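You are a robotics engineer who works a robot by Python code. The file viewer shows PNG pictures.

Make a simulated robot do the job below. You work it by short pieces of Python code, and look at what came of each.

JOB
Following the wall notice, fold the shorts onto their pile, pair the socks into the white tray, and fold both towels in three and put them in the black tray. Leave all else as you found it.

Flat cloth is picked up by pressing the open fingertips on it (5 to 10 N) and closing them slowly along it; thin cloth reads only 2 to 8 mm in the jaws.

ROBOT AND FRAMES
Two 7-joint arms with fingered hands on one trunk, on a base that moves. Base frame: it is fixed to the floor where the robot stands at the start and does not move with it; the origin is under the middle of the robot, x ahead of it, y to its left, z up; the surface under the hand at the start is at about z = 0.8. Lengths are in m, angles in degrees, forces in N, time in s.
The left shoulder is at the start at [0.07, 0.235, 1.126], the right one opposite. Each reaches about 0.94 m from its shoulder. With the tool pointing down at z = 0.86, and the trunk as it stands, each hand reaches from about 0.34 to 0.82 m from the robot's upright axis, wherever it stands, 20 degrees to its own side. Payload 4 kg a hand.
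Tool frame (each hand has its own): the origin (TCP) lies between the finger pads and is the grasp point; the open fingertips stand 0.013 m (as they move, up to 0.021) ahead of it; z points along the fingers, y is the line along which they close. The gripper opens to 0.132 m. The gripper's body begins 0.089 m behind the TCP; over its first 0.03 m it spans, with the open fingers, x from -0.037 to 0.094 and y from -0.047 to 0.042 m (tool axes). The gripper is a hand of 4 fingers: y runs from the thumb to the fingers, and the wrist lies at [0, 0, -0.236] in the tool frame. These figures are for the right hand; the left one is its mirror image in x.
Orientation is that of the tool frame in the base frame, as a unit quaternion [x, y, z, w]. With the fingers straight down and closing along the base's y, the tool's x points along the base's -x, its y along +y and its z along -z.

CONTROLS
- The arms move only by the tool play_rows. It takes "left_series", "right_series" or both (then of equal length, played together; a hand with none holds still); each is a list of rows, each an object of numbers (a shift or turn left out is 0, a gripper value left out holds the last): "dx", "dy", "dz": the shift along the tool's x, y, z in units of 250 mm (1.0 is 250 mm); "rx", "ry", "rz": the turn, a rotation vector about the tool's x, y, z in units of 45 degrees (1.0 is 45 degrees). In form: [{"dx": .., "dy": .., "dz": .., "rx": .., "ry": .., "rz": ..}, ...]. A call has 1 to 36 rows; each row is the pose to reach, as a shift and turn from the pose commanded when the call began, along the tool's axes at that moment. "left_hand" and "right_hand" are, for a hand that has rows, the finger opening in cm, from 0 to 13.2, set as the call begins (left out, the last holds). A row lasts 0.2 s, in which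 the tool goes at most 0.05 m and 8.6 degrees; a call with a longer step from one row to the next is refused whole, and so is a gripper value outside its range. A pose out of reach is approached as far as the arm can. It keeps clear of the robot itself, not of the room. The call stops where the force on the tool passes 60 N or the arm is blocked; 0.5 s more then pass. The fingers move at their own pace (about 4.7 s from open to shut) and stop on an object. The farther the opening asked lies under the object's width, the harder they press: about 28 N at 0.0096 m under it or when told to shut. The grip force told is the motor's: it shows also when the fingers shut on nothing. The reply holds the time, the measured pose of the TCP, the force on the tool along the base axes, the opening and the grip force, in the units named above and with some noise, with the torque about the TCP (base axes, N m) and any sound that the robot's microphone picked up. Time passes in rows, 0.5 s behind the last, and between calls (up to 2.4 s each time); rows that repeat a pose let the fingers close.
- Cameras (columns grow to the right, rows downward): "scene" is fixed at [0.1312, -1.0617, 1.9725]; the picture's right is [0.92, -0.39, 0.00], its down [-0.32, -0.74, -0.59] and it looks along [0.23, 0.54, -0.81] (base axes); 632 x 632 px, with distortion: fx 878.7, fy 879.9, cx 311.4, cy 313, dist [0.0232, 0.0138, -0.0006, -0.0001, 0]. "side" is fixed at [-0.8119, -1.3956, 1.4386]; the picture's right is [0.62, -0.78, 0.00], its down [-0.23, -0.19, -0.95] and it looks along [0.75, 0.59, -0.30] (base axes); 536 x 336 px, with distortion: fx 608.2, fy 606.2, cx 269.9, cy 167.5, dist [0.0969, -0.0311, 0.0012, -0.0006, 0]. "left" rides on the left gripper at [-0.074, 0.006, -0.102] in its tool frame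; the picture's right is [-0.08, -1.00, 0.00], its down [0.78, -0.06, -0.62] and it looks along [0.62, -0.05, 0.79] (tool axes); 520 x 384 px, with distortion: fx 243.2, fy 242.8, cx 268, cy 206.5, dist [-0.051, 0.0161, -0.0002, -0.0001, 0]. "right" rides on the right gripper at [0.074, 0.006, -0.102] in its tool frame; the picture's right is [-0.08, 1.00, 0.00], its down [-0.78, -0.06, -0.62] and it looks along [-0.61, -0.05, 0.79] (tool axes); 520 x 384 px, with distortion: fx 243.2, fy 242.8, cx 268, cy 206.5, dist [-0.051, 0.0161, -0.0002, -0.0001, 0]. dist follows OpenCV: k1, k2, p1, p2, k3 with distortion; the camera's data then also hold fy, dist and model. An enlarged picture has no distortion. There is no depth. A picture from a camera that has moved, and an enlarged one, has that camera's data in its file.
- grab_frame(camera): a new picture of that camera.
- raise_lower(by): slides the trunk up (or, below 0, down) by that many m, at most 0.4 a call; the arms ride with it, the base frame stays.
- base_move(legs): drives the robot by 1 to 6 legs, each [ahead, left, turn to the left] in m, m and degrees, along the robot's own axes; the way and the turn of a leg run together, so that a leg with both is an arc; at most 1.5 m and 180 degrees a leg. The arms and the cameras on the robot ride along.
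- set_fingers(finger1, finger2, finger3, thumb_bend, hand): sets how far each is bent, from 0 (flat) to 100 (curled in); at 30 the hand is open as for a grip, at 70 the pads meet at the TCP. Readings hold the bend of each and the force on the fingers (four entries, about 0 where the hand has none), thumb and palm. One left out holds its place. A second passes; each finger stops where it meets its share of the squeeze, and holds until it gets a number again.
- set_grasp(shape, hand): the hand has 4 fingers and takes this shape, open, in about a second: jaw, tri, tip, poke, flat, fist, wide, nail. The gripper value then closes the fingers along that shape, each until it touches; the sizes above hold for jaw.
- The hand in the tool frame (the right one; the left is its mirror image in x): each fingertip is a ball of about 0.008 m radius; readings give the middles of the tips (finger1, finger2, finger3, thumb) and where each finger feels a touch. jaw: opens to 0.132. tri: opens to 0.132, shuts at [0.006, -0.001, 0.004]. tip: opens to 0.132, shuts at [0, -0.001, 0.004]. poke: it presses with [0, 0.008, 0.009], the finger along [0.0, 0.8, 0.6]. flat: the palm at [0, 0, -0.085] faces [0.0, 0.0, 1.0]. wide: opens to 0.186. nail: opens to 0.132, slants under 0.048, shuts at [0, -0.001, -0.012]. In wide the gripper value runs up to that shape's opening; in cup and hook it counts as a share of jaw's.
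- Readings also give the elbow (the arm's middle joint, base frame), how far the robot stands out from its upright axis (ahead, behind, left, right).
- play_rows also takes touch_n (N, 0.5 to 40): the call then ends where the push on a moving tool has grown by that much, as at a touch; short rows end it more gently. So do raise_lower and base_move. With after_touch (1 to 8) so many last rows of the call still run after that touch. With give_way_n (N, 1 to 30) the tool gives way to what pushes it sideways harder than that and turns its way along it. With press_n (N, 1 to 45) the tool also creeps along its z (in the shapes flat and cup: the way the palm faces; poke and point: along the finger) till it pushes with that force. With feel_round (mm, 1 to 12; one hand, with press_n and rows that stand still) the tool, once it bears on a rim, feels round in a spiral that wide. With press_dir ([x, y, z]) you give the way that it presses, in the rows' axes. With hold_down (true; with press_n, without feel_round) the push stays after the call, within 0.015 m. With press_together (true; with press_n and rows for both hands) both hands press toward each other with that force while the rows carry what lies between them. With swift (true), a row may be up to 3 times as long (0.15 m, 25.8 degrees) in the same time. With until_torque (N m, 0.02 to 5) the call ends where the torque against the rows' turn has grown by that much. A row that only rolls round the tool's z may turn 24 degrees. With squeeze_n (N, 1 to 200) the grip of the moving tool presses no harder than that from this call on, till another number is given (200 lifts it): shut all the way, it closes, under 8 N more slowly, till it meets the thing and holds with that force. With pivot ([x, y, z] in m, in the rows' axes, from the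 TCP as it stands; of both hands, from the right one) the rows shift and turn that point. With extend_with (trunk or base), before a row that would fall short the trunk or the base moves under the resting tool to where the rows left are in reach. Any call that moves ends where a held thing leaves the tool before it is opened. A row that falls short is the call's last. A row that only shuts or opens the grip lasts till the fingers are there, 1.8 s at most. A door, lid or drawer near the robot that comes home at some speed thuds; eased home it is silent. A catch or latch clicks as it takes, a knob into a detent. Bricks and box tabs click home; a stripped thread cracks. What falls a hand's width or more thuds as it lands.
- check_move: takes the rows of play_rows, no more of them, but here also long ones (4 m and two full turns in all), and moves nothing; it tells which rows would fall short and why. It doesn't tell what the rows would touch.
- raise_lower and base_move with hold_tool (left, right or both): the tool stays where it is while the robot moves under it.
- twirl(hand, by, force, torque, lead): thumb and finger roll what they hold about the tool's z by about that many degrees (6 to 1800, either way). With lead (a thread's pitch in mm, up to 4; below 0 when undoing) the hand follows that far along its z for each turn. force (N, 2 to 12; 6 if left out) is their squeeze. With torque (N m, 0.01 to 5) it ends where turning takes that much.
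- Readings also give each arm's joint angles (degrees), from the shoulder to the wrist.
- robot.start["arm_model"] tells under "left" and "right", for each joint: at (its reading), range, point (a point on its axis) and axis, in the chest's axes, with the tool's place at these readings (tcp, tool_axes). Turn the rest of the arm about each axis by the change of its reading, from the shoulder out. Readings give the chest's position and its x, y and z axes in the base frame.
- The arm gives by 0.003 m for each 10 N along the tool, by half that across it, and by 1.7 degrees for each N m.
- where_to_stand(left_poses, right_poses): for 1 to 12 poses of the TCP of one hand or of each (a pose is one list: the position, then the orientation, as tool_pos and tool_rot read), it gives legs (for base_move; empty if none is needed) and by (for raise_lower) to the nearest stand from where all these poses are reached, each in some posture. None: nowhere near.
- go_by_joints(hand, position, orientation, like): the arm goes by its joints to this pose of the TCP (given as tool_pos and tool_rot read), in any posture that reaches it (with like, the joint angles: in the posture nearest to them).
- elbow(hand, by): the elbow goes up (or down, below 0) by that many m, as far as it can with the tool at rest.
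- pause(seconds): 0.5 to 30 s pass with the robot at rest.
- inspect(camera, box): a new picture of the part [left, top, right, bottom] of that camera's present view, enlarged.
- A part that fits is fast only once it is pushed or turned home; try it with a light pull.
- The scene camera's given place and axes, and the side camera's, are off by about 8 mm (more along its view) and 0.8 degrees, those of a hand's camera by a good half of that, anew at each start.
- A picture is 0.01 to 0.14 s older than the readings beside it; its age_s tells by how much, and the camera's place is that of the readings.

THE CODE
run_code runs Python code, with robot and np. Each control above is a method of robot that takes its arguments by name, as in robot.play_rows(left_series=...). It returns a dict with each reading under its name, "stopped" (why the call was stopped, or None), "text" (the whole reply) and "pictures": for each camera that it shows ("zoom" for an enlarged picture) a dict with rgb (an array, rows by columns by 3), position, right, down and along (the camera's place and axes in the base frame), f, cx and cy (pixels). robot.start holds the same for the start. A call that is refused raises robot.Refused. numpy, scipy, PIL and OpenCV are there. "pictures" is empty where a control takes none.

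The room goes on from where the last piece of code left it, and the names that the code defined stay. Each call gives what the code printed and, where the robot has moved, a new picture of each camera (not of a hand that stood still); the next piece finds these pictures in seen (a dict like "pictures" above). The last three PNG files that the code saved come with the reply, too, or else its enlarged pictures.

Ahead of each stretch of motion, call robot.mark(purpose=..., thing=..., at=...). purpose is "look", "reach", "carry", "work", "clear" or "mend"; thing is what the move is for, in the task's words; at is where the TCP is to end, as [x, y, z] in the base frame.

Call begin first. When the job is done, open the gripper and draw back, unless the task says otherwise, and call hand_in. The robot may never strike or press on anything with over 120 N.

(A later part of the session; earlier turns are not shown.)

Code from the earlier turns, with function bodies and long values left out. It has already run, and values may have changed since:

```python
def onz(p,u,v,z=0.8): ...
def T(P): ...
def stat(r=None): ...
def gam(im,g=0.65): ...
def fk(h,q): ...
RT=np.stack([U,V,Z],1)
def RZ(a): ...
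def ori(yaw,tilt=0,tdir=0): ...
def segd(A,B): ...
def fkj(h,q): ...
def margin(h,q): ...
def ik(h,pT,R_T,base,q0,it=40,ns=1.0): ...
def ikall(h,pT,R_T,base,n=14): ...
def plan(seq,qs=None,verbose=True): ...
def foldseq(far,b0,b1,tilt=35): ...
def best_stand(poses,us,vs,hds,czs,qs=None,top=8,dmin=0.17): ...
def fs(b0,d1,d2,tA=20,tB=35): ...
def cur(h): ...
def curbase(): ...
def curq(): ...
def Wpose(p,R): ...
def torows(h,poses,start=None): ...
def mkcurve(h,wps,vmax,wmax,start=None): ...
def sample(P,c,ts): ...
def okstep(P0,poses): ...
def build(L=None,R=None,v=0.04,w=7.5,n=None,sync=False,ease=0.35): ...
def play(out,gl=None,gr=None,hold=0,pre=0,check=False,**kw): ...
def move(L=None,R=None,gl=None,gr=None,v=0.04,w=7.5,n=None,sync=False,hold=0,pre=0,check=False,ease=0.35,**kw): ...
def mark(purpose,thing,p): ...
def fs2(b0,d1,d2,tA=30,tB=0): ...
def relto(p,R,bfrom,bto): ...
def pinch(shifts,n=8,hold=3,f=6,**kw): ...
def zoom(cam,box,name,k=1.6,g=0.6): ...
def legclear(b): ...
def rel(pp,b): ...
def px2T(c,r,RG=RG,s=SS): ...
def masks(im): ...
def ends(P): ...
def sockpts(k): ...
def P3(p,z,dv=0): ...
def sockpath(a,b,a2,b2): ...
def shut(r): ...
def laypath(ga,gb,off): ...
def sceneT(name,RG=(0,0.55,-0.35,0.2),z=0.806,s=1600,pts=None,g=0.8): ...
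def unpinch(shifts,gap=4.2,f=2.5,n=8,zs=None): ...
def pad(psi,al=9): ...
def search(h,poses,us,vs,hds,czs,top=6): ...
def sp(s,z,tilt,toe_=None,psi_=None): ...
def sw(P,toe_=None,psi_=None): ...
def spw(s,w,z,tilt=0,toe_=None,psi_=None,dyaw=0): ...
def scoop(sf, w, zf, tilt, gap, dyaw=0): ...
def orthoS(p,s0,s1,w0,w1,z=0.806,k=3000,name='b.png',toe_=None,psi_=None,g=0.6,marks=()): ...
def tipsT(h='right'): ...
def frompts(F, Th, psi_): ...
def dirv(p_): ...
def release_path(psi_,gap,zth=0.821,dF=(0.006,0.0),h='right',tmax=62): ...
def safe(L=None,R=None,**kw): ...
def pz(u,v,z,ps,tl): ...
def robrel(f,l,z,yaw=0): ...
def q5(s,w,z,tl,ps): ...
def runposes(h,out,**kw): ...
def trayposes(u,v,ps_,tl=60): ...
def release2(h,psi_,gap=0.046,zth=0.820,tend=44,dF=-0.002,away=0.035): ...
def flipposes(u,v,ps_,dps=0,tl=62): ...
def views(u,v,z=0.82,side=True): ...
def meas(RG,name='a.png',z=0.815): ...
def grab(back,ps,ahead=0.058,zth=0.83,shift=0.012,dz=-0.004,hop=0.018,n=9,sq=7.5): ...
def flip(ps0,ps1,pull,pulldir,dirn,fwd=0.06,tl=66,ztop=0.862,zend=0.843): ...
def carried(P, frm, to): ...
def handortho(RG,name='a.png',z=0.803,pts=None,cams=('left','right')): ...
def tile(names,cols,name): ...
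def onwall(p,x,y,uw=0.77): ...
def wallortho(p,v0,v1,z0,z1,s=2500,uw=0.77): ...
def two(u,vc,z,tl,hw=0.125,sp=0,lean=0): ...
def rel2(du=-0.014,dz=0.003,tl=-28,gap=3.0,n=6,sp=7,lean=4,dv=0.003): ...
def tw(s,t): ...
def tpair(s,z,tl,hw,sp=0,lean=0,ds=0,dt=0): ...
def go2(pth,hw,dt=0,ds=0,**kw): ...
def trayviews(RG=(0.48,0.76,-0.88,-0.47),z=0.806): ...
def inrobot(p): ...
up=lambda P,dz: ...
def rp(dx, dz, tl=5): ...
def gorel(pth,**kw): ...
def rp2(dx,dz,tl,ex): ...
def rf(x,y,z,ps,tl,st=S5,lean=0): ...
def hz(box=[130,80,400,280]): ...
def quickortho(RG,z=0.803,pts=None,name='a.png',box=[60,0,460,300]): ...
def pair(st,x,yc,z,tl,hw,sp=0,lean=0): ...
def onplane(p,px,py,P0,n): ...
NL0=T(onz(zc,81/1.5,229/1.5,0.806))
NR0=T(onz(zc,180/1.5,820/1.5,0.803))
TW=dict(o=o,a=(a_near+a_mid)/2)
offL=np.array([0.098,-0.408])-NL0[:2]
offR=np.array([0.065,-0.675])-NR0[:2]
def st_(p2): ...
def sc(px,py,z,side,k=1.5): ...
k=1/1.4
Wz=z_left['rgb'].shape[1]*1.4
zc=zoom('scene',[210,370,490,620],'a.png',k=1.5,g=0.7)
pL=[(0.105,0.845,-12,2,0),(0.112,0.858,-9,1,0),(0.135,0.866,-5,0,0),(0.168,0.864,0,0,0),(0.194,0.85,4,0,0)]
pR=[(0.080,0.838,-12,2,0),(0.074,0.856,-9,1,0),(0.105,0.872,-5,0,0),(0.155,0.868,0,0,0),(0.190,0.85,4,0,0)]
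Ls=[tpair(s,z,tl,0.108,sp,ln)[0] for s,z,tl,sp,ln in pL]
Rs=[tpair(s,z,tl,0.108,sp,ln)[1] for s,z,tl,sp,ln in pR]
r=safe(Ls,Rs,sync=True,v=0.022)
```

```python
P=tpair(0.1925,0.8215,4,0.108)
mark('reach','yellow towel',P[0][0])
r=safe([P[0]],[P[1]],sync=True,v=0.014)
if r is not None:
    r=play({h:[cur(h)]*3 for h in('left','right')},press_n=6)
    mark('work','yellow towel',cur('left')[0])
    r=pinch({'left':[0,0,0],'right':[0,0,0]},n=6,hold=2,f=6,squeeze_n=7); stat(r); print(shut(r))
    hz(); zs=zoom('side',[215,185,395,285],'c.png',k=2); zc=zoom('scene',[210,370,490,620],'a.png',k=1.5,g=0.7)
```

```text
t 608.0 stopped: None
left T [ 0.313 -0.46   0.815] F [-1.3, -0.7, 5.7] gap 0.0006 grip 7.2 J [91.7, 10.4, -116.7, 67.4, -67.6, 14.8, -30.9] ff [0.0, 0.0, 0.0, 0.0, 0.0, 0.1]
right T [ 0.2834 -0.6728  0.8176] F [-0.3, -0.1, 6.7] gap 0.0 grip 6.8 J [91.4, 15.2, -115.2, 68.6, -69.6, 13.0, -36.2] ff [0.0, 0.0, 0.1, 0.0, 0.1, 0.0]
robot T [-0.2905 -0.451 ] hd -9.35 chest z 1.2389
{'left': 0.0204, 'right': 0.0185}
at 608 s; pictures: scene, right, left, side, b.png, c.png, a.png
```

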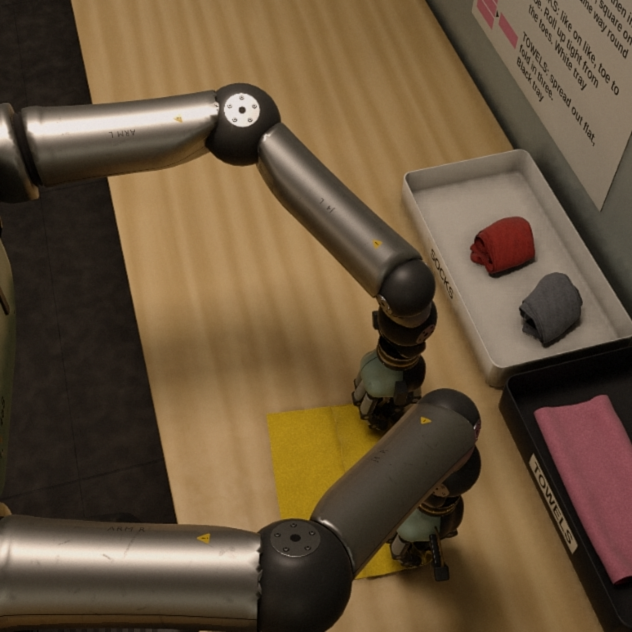

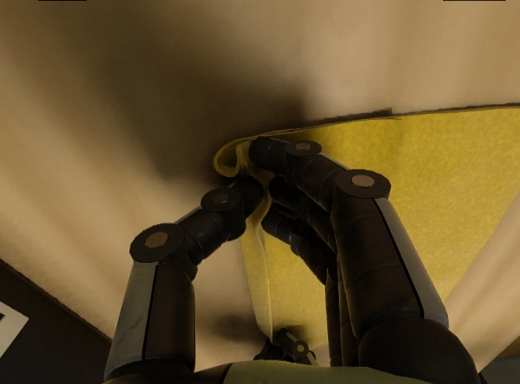

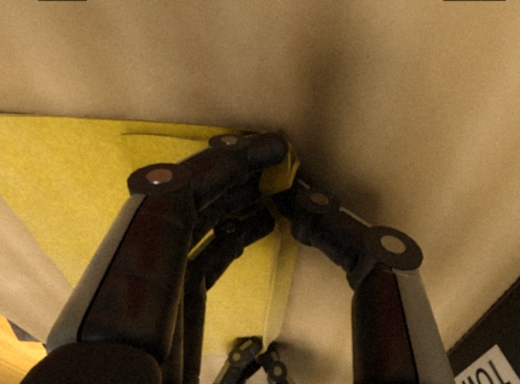

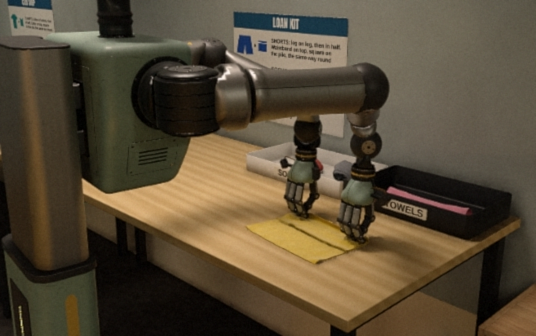

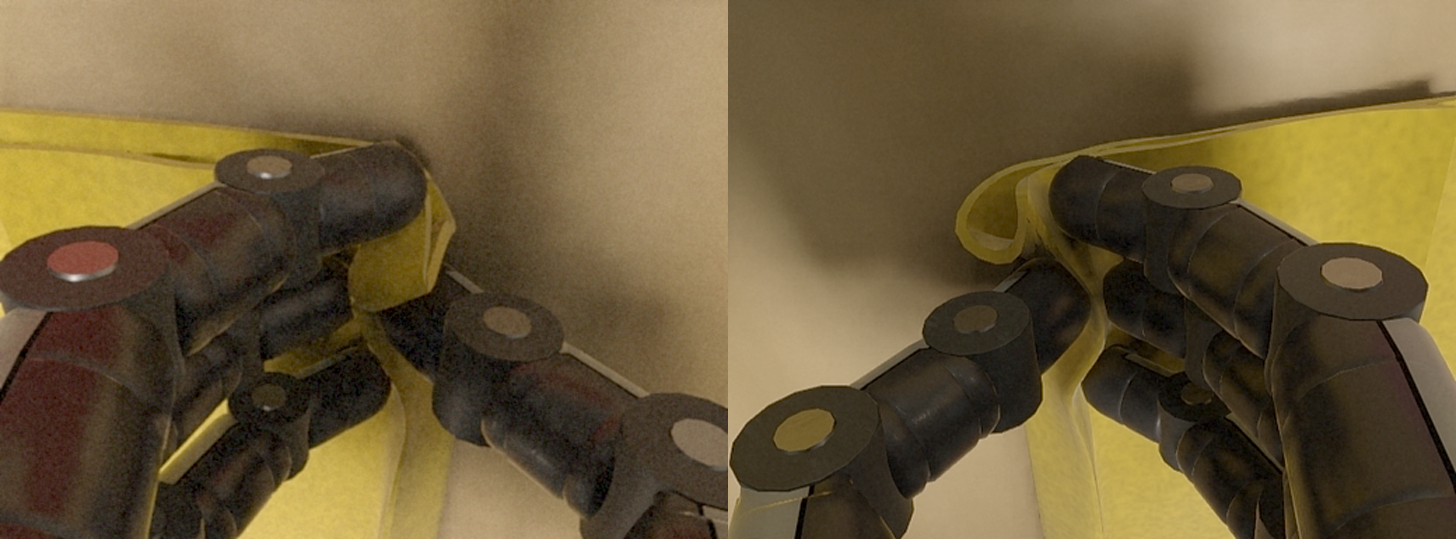

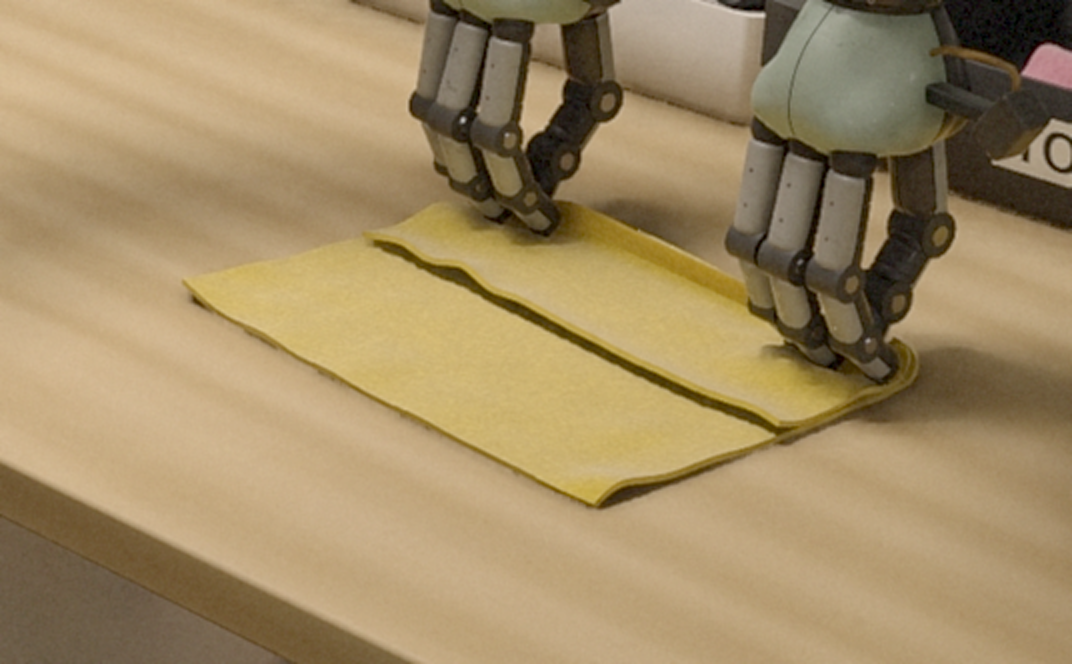

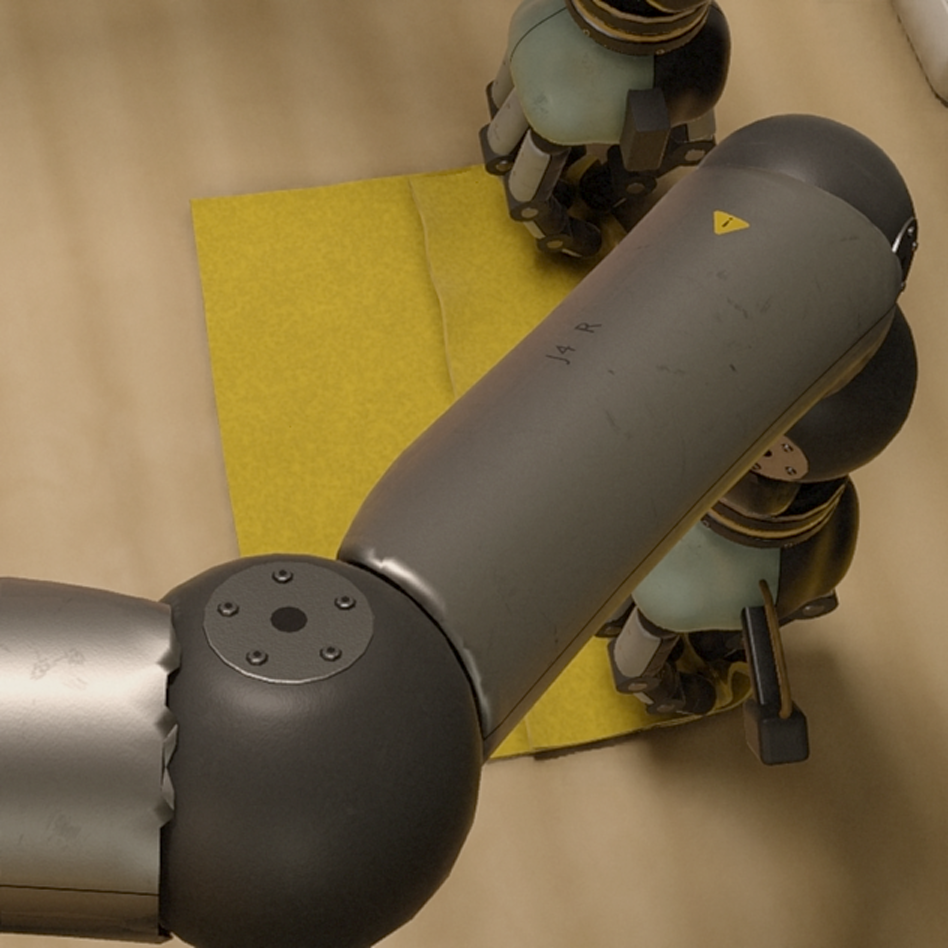

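```python
dL=sc(191,200,0.806,'L'); dM=sc(240,550,0.805,'L'); print('near edge now',dL,dM,'flap edge',sc(408,175,0.809,'L'),sc(530,748,0.809,'R'))
TW=dict(o=TW['o']+0.0185*dirv(TW['a'])[:2]+dL[1]*0*dirv(TW['a']+90)[:2],a=TW['a'])
print('hands',st_(cur('left')[0]),st_(cur('right')[0]))
pth=[(0.172,0.835,1,0,0),(0.161,0.867,-4,0,0),(0.136,0.894,-10,1,0.5),(0.100,0.903,-17,2,1)]
mark('work','yellow towel',tpair(0.015,0.84,-38,0.107,7,4)[0][0])
r=go2(pth,0.107,v=0.024); stat(r); print(shut(r))
hz([60,30,460,330]); zs=zoom('side',[215,175,395,285],'c.png',k=2)
```

```text
near edge now [0.0211 0.1349] [ 0.0219 -0.0323] flap edge [0.1188 0.1317] [ 0.1178 -0.1354]
hands [0.1728 0.1072] [ 0.1743 -0.1078]
t 609.7 stopped: None
left T [ 0.2409 -0.4499  0.9006] F [-0.2, -2.0, 0.4] gap 0.0002 grip 7.1 J [101.9, 25.1, -111.1, 113.6, -69.0, -13.8, -4.0] ff [0.1, 0.1, 0.1, 0.1, 0.0, 0.0]
right T [ 0.2089 -0.6613  0.9011] F [0.6, 1.0, 0.9] gap 0.0 grip 7.1 J [100.9, 33.4, -110.2, 116.2, -68.8, -14.5, -11.6] ff [0.1, 0.0, 0.0, 0.0, 0.0, 0.0]
robot T [-0.2905 -0.451 ] hd -9.35 chest z 1.2384
{'left': 0.0208, 'right': 0.0178}
at 611 s; pictures: scene, right, left, side, b.png, c.png
```

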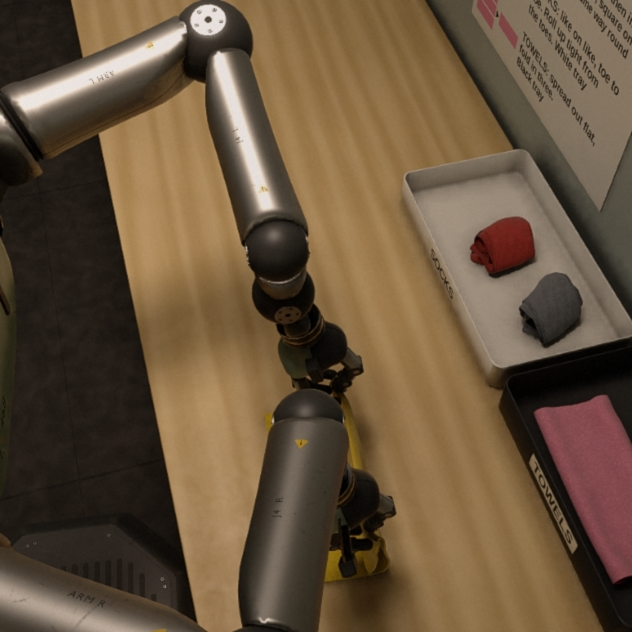

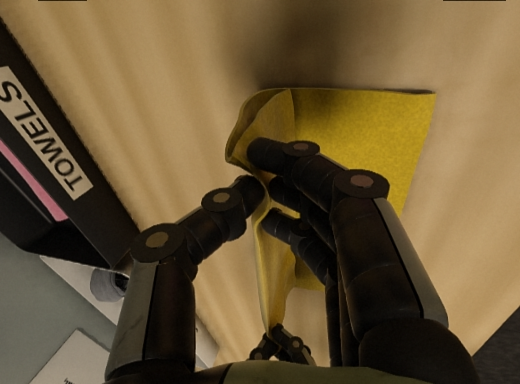

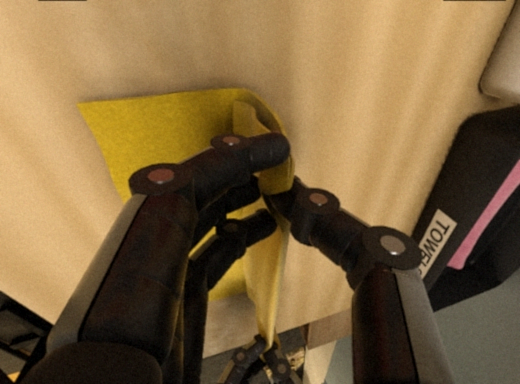

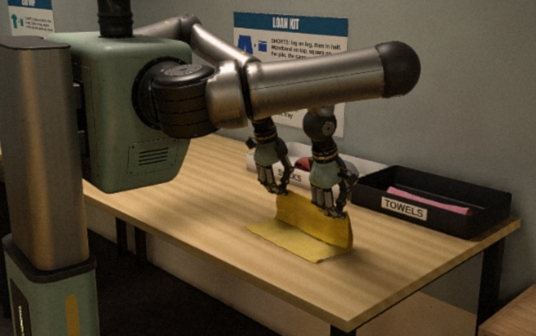

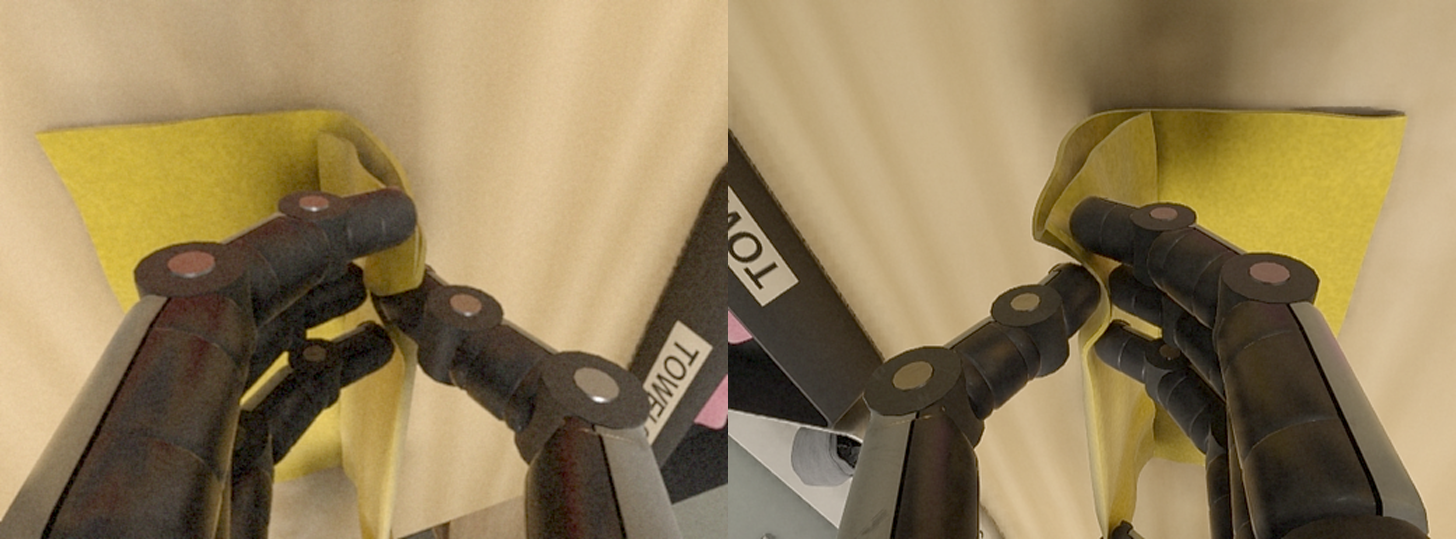

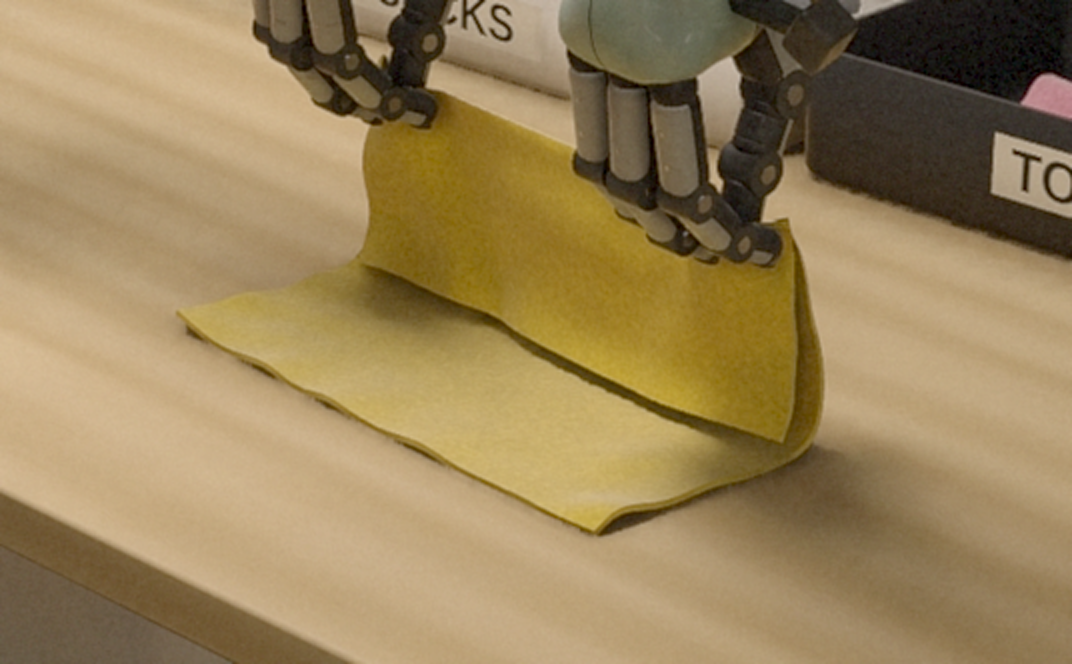

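```python
pL=[(0.080,0.899,-22,3,1.5),(0.055,0.884,-28,5,2.5),(0.033,0.863,-34,6,3.5),(0.019,0.840,-38,7,4)]
pR=[(0.088,0.890,-22,3,1.5),(0.060,0.877,-28,5,2.5),(0.035,0.860,-34,6,3.5),(0.019,0.840,-38,7,4)]
Ls=[tpair(s,z,tl,0.107,sp,ln)[0] for s,z,tl,sp,ln in pL]; Rs=[tpair(s,z,tl,0.107,sp,ln)[1] for s,z,tl,sp,ln in pR]
r=safe(Ls,Rs,sync=True,v=0.02); stat(r); print(shut(r))
hz([60,30,460,330]); zs=zoom('side',[215,185,395,285],'c.png',k=2); zc=zoom('scene',[210,370,490,620],'a.png',k=1.5,g=0.7)
```

```text
t 612.3 stopped: None
left T [ 0.1603 -0.4378  0.8396] F [0.7, -2.9, 0.9] gap 0.0002 grip 7.1 J [91.0, 20.5, -124.0, 132.6, -69.8, -59.6, 16.1] ff [0.1, 0.0, 0.1, 0.1, 0.0, 0.1]
right T [ 0.1303 -0.65    0.8396] F [0.9, 1.6, 0.9] gap 0.0 grip 6.7 J [86.6, 40.0, -121.3, 135.6, -51.7, -62.8, -16.3] ff [0.0, 0.1, 0.0, 0.1, 0.0, 0.0]
robot T [-0.2905 -0.451 ] hd -9.35 chest z 1.2386
{'left': 0.0202, 'right': 0.0182}
at 612 s; pictures: scene, right, left, side, b.png, c.png, a.png
```

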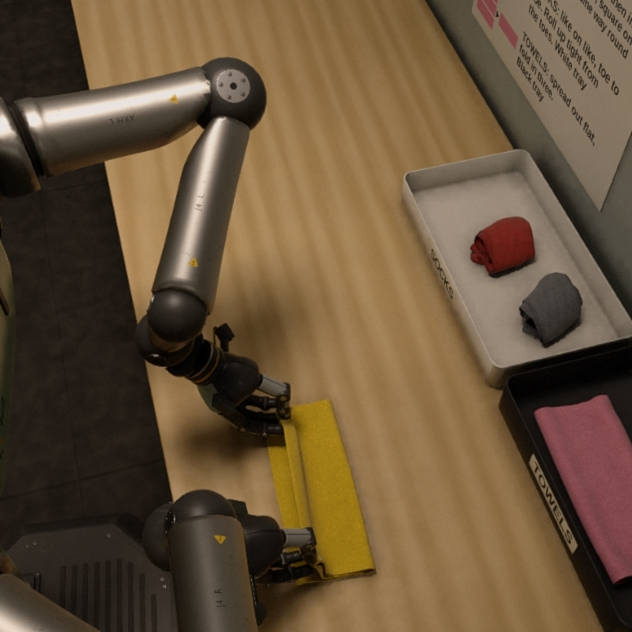

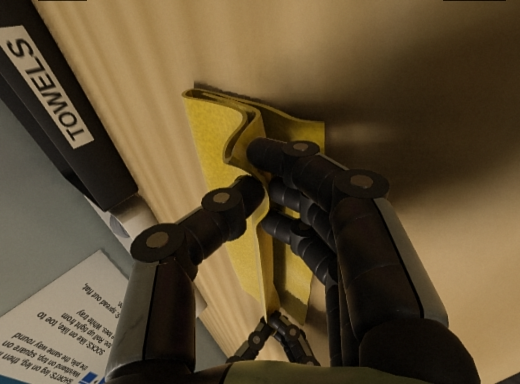

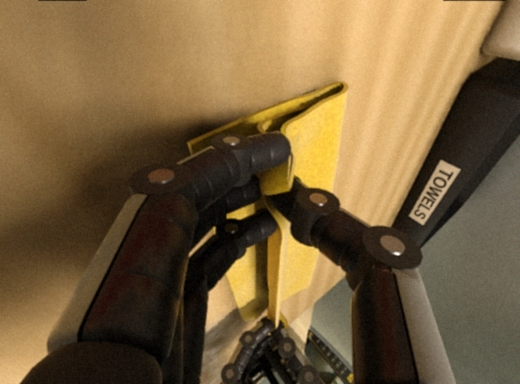

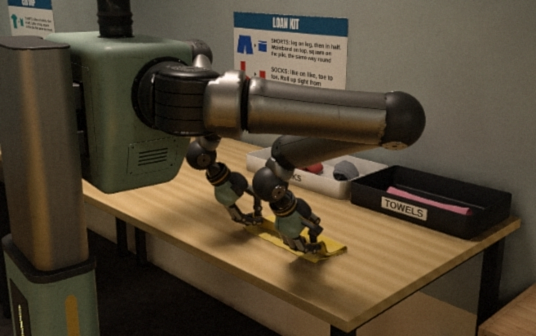

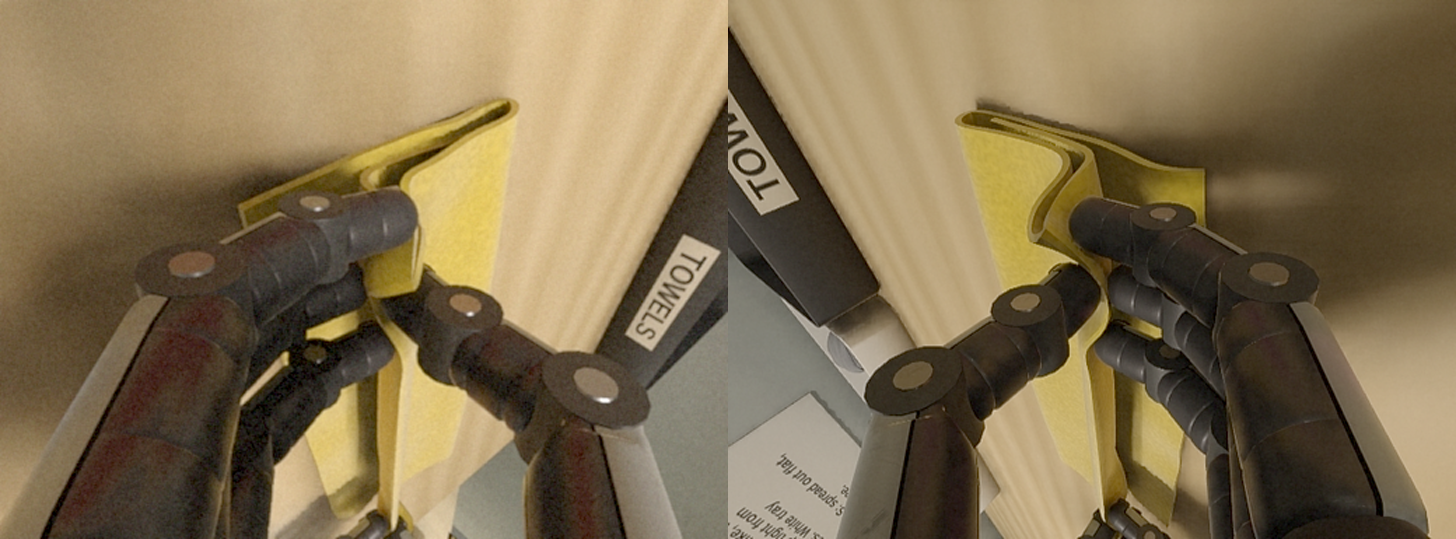

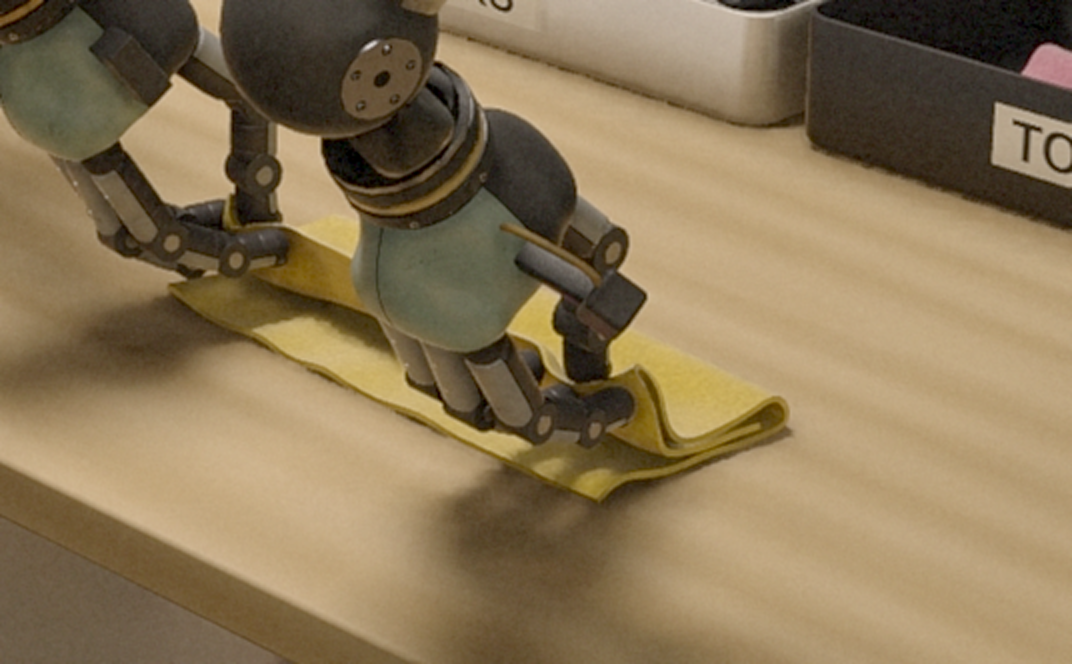

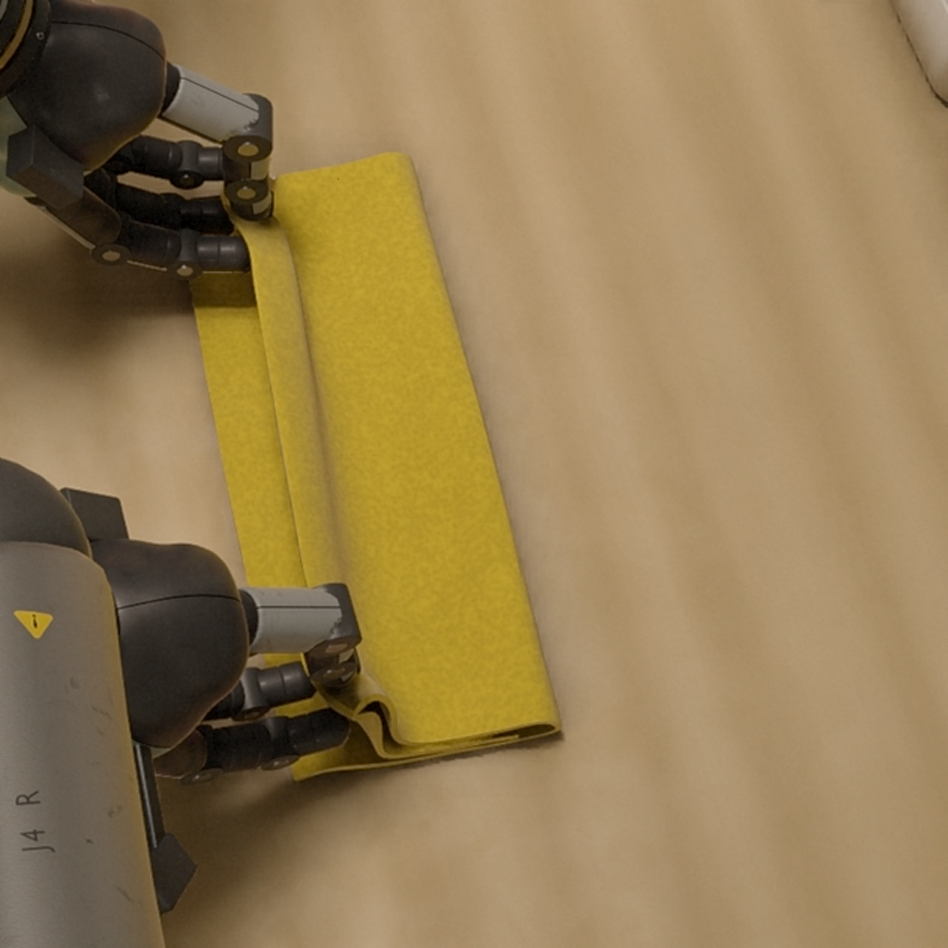

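```python
print('fold',sc(410,155,0.812,'L'),sc(560,728,0.810,'R'),'near',sc(191,285,0.805,'L'),sc(294,780,0.803,'R'),'inner R',sc(518,737,0.806,'R'))
mark('clear','yellow towel',tpair(-0.022,0.838,-12,0.107,3,1)[0][0])
r=go2([(0.009,0.838,-30,6,3),(-0.005,0.837,-20,4,2),(-0.022,0.838,-12,3,1)],0.107,v=0.008,gl=3.6,gr=3.6); stat(r)
hz([60,30,460,330]); zs=zoom('side',[215,185,395,285],'c.png',k=2); zc=zoom('scene',[210,370,490,620],'a.png',k=1.5,g=0.7)
```

```text
fold [0.1025 0.14  ] [ 0.1125 -0.1295] near [-0.0024  0.0931] [ 0.005  -0.1324] inner R [ 0.0957 -0.1293]
t 613.9 stopped: None
left T [ 0.1202 -0.4321  0.8379] F [0.5, -0.4, 0.4] gap 0.0368 grip 0.1 J [94.5, 22.7, -115.4, 127.4, -69.5, -23.0, 9.9] ff [0.0, 0.0, 0.1, 0.0, 0.0, 0.1]
right T [ 0.0895 -0.6439  0.8383] F [0.4, -0.1, 0.6] gap 0.036 grip 0.0 J [92.1, 33.4, -113.3, 130.0, -70.7, -24.5, 0.2] ff [0.0, 0.0, 0.0, 0.0, 0.0, 0.0]
robot T [-0.2905 -0.451 ] hd -9.35 chest z 1.2419
at 614 s; pictures: scene, right, left, side, b.png, c.png, a.png
```

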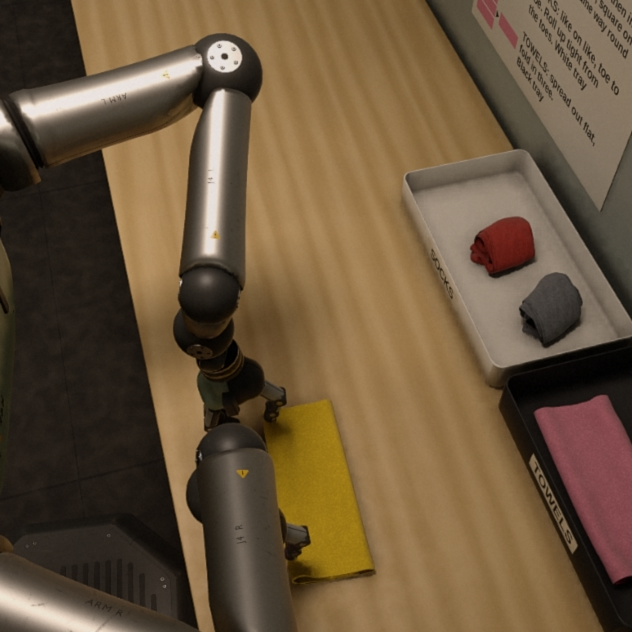

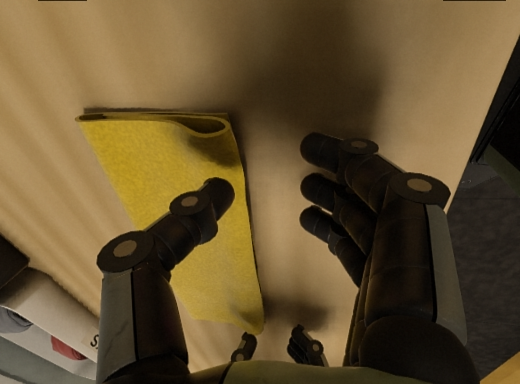

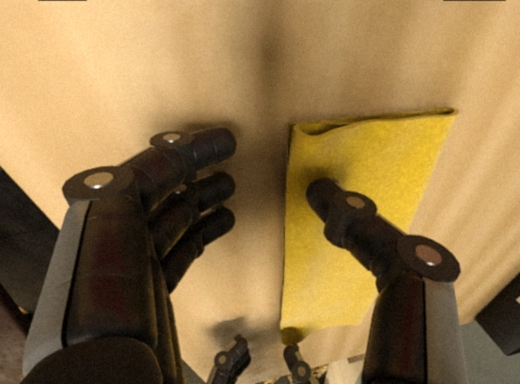

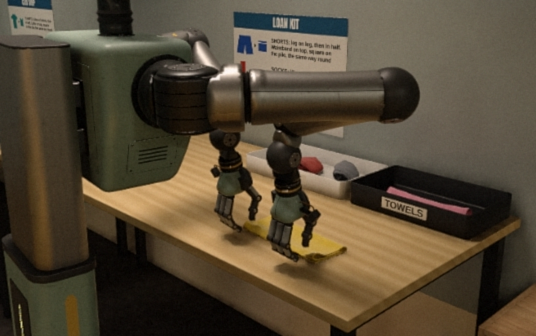

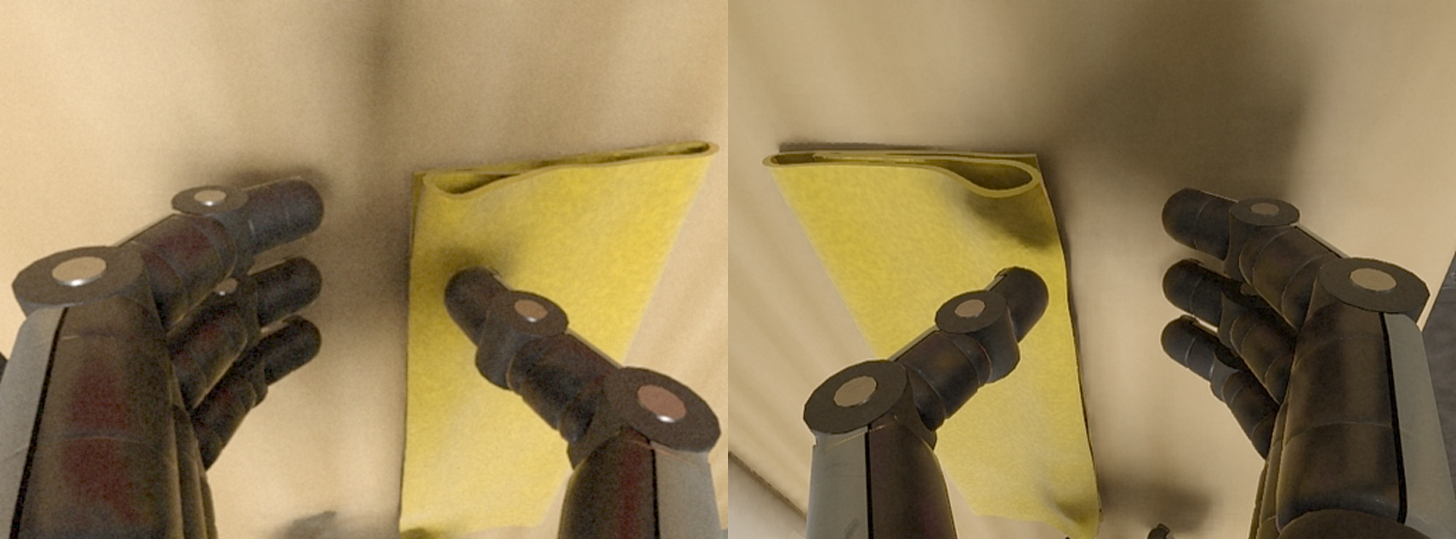

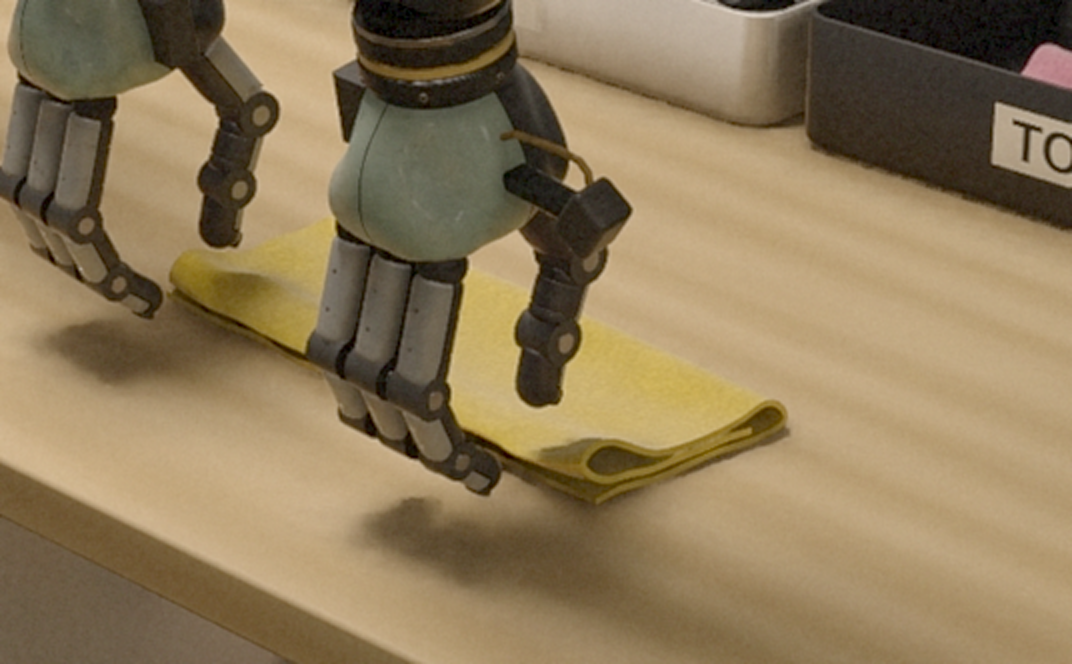

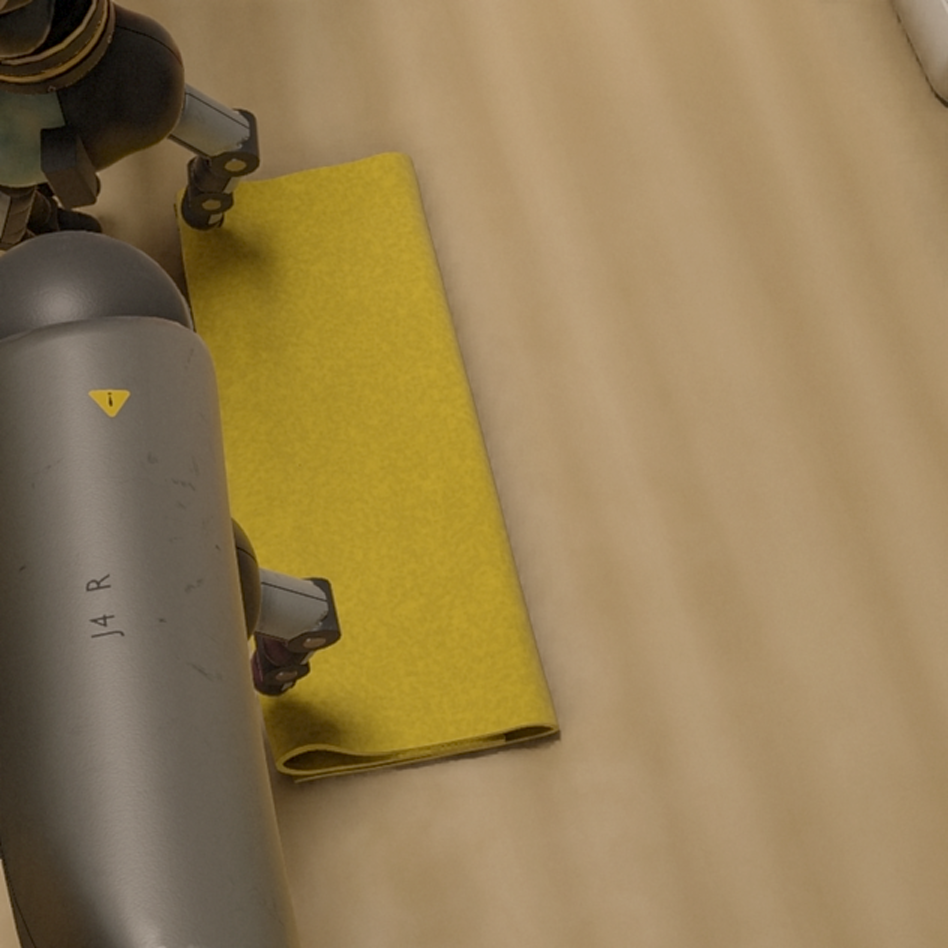

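```python
k=1/1.4; Wz=z_left['rgb'].shape[1]*1.4
print('L corner',st_(T(onz(z_left,413*k,172*k,0.804))),'L side',st_(T(onz(z_left,408*k,290*k,0.81))),'L far',st_(T(onz(z_left,718*k,148*k,0.809))))
print('R corner',st_(T(onz(z_right,(1040-Wz)*k,155*k,0.804))),'R side',st_(T(onz(z_right,(1068-Wz)*k,290*k,0.81))),'R far',st_(T(onz(z_right,(763-Wz)*k,160*k,0.809))))
Pa=tpair(0.004,0.838,-9,0.107,1,0); Pb=tpair(0.0185,0.8255,-6.5,0.107,0,0,ds=-0.001)
plan([(curbase(),)+Pa,(curbase(),)+Pb],qs=curq())
```

```text
L corner [-0.0038  0.134 ] L side [-0.0037  0.0907] L far [0.1078 0.1393]
R corner [ 0.0063 -0.1386] R side [-0.0004 -0.0897] R far [ 0.1113 -0.1344]
(np.float64(-0.2832650137638219), np.float64(-0.45393622016466345), np.float64(-9.35), np.float64(1.2419))  l m=22 q=[100, 20, -121, 121, -62, -14, 7] el=[0.16, -0.19, 1.29] r m=21 q=[99, 29, -121, 123, -63, -16, -2] el=[0.03, -0.89, 1.28] d=0.21
(np.float64(-0.2832650137638219), np.float64(-0.45393622016466345), np.float64(-9.35), np.float64(1.2419))  l m=23 q=[99, 20, -122, 116, -61, -11, 3] el=[0.17, -0.19, 1.28] r m=22 q=[98, 28, -121, 117, -62, -12, -5] el=[0.04, -0.89, 1.27] d=0.21
at 614 s; pictures: none, as the robot has not moved
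```

```python
Pa=tpair(0.008,0.838,-9,0.107,1,0,ds=-0.002); Pb=tpair(0.017,0.823,-7,0.107,0,0,ds=-0.0025)
mark('reach','yellow towel',Pb[0][0])
r=safe([Pa[0],Pb[0]],[Pa[1],Pb[1]],sync=True,v=0.011,gl=4.4,gr=4.4)
if r is not None:
    m0={h:np.array(r[h+'_moment']) for h in('left','right')}
    r=play({h:[cur(h)]*5 for h in('left','right')},press_n=6); stat(r)
    for h in('left','right'):
        M=RT.T@(np.array(r[h+'_moment'])-m0[h]); print(h,'M',np.round(M,3),'m0',m0[h],'meanF',r.get(h+'_mean force'),'touch',r.get(h+'_touch'),'lever s',np.round(-(M@dirv(TW['a']+90))/r[h+'_force'][2],4))
    hz([130,80,400,280]); zs=zoom('side',[235,205,355,280],'c.png',k=2)
```

```text
t 616.5 stopped: None
left T [ 0.1572 -0.4372  0.8174] F [-0.9, 1.0, 4.3] gap 0.0444 grip 0.1 J [92.2, 22.9, -114.7, 115.2, -67.3, -15.0, 0.8] ff [0.6, 0.4, 2.3, 0.1, 0.0, 0.0]
right T [ 0.1306 -0.6497  0.8174] F [0.2, -0.3, 4.5] gap 0.044 grip 0.1 J [90.0, 31.5, -112.2, 117.0, -69.1, -17.2, -7.2] ff [2.0, 1.3, 0.3, 0.0, 0.0, 0.1]
robot T [-0.2905 -0.451 ] hd -9.35 chest z 1.242
left M [ 0.001  0.081 -0.02 ] m0 [0.   0.06 0.  ] meanF [-0.02, -0.02, 1.5] touch [[-0.0229, 0.0289, 0.0135], [-0.0001, 0.0304, 0.0147], [0.0235, 0.0298, 0.0145], None] lever s -0.0186
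right M [0.05  0.096 0.01 ] m0 [-0.03  0.06  0.01] meanF [0.25, -0.08, 1.59] touch [[0.0241, 0.0292, 0.0142], [0.0012, 0.0298, 0.0142], None, None] lever s -0.0227
at 616 s; pictures: scene, right, left, side, b.png, c.png
```

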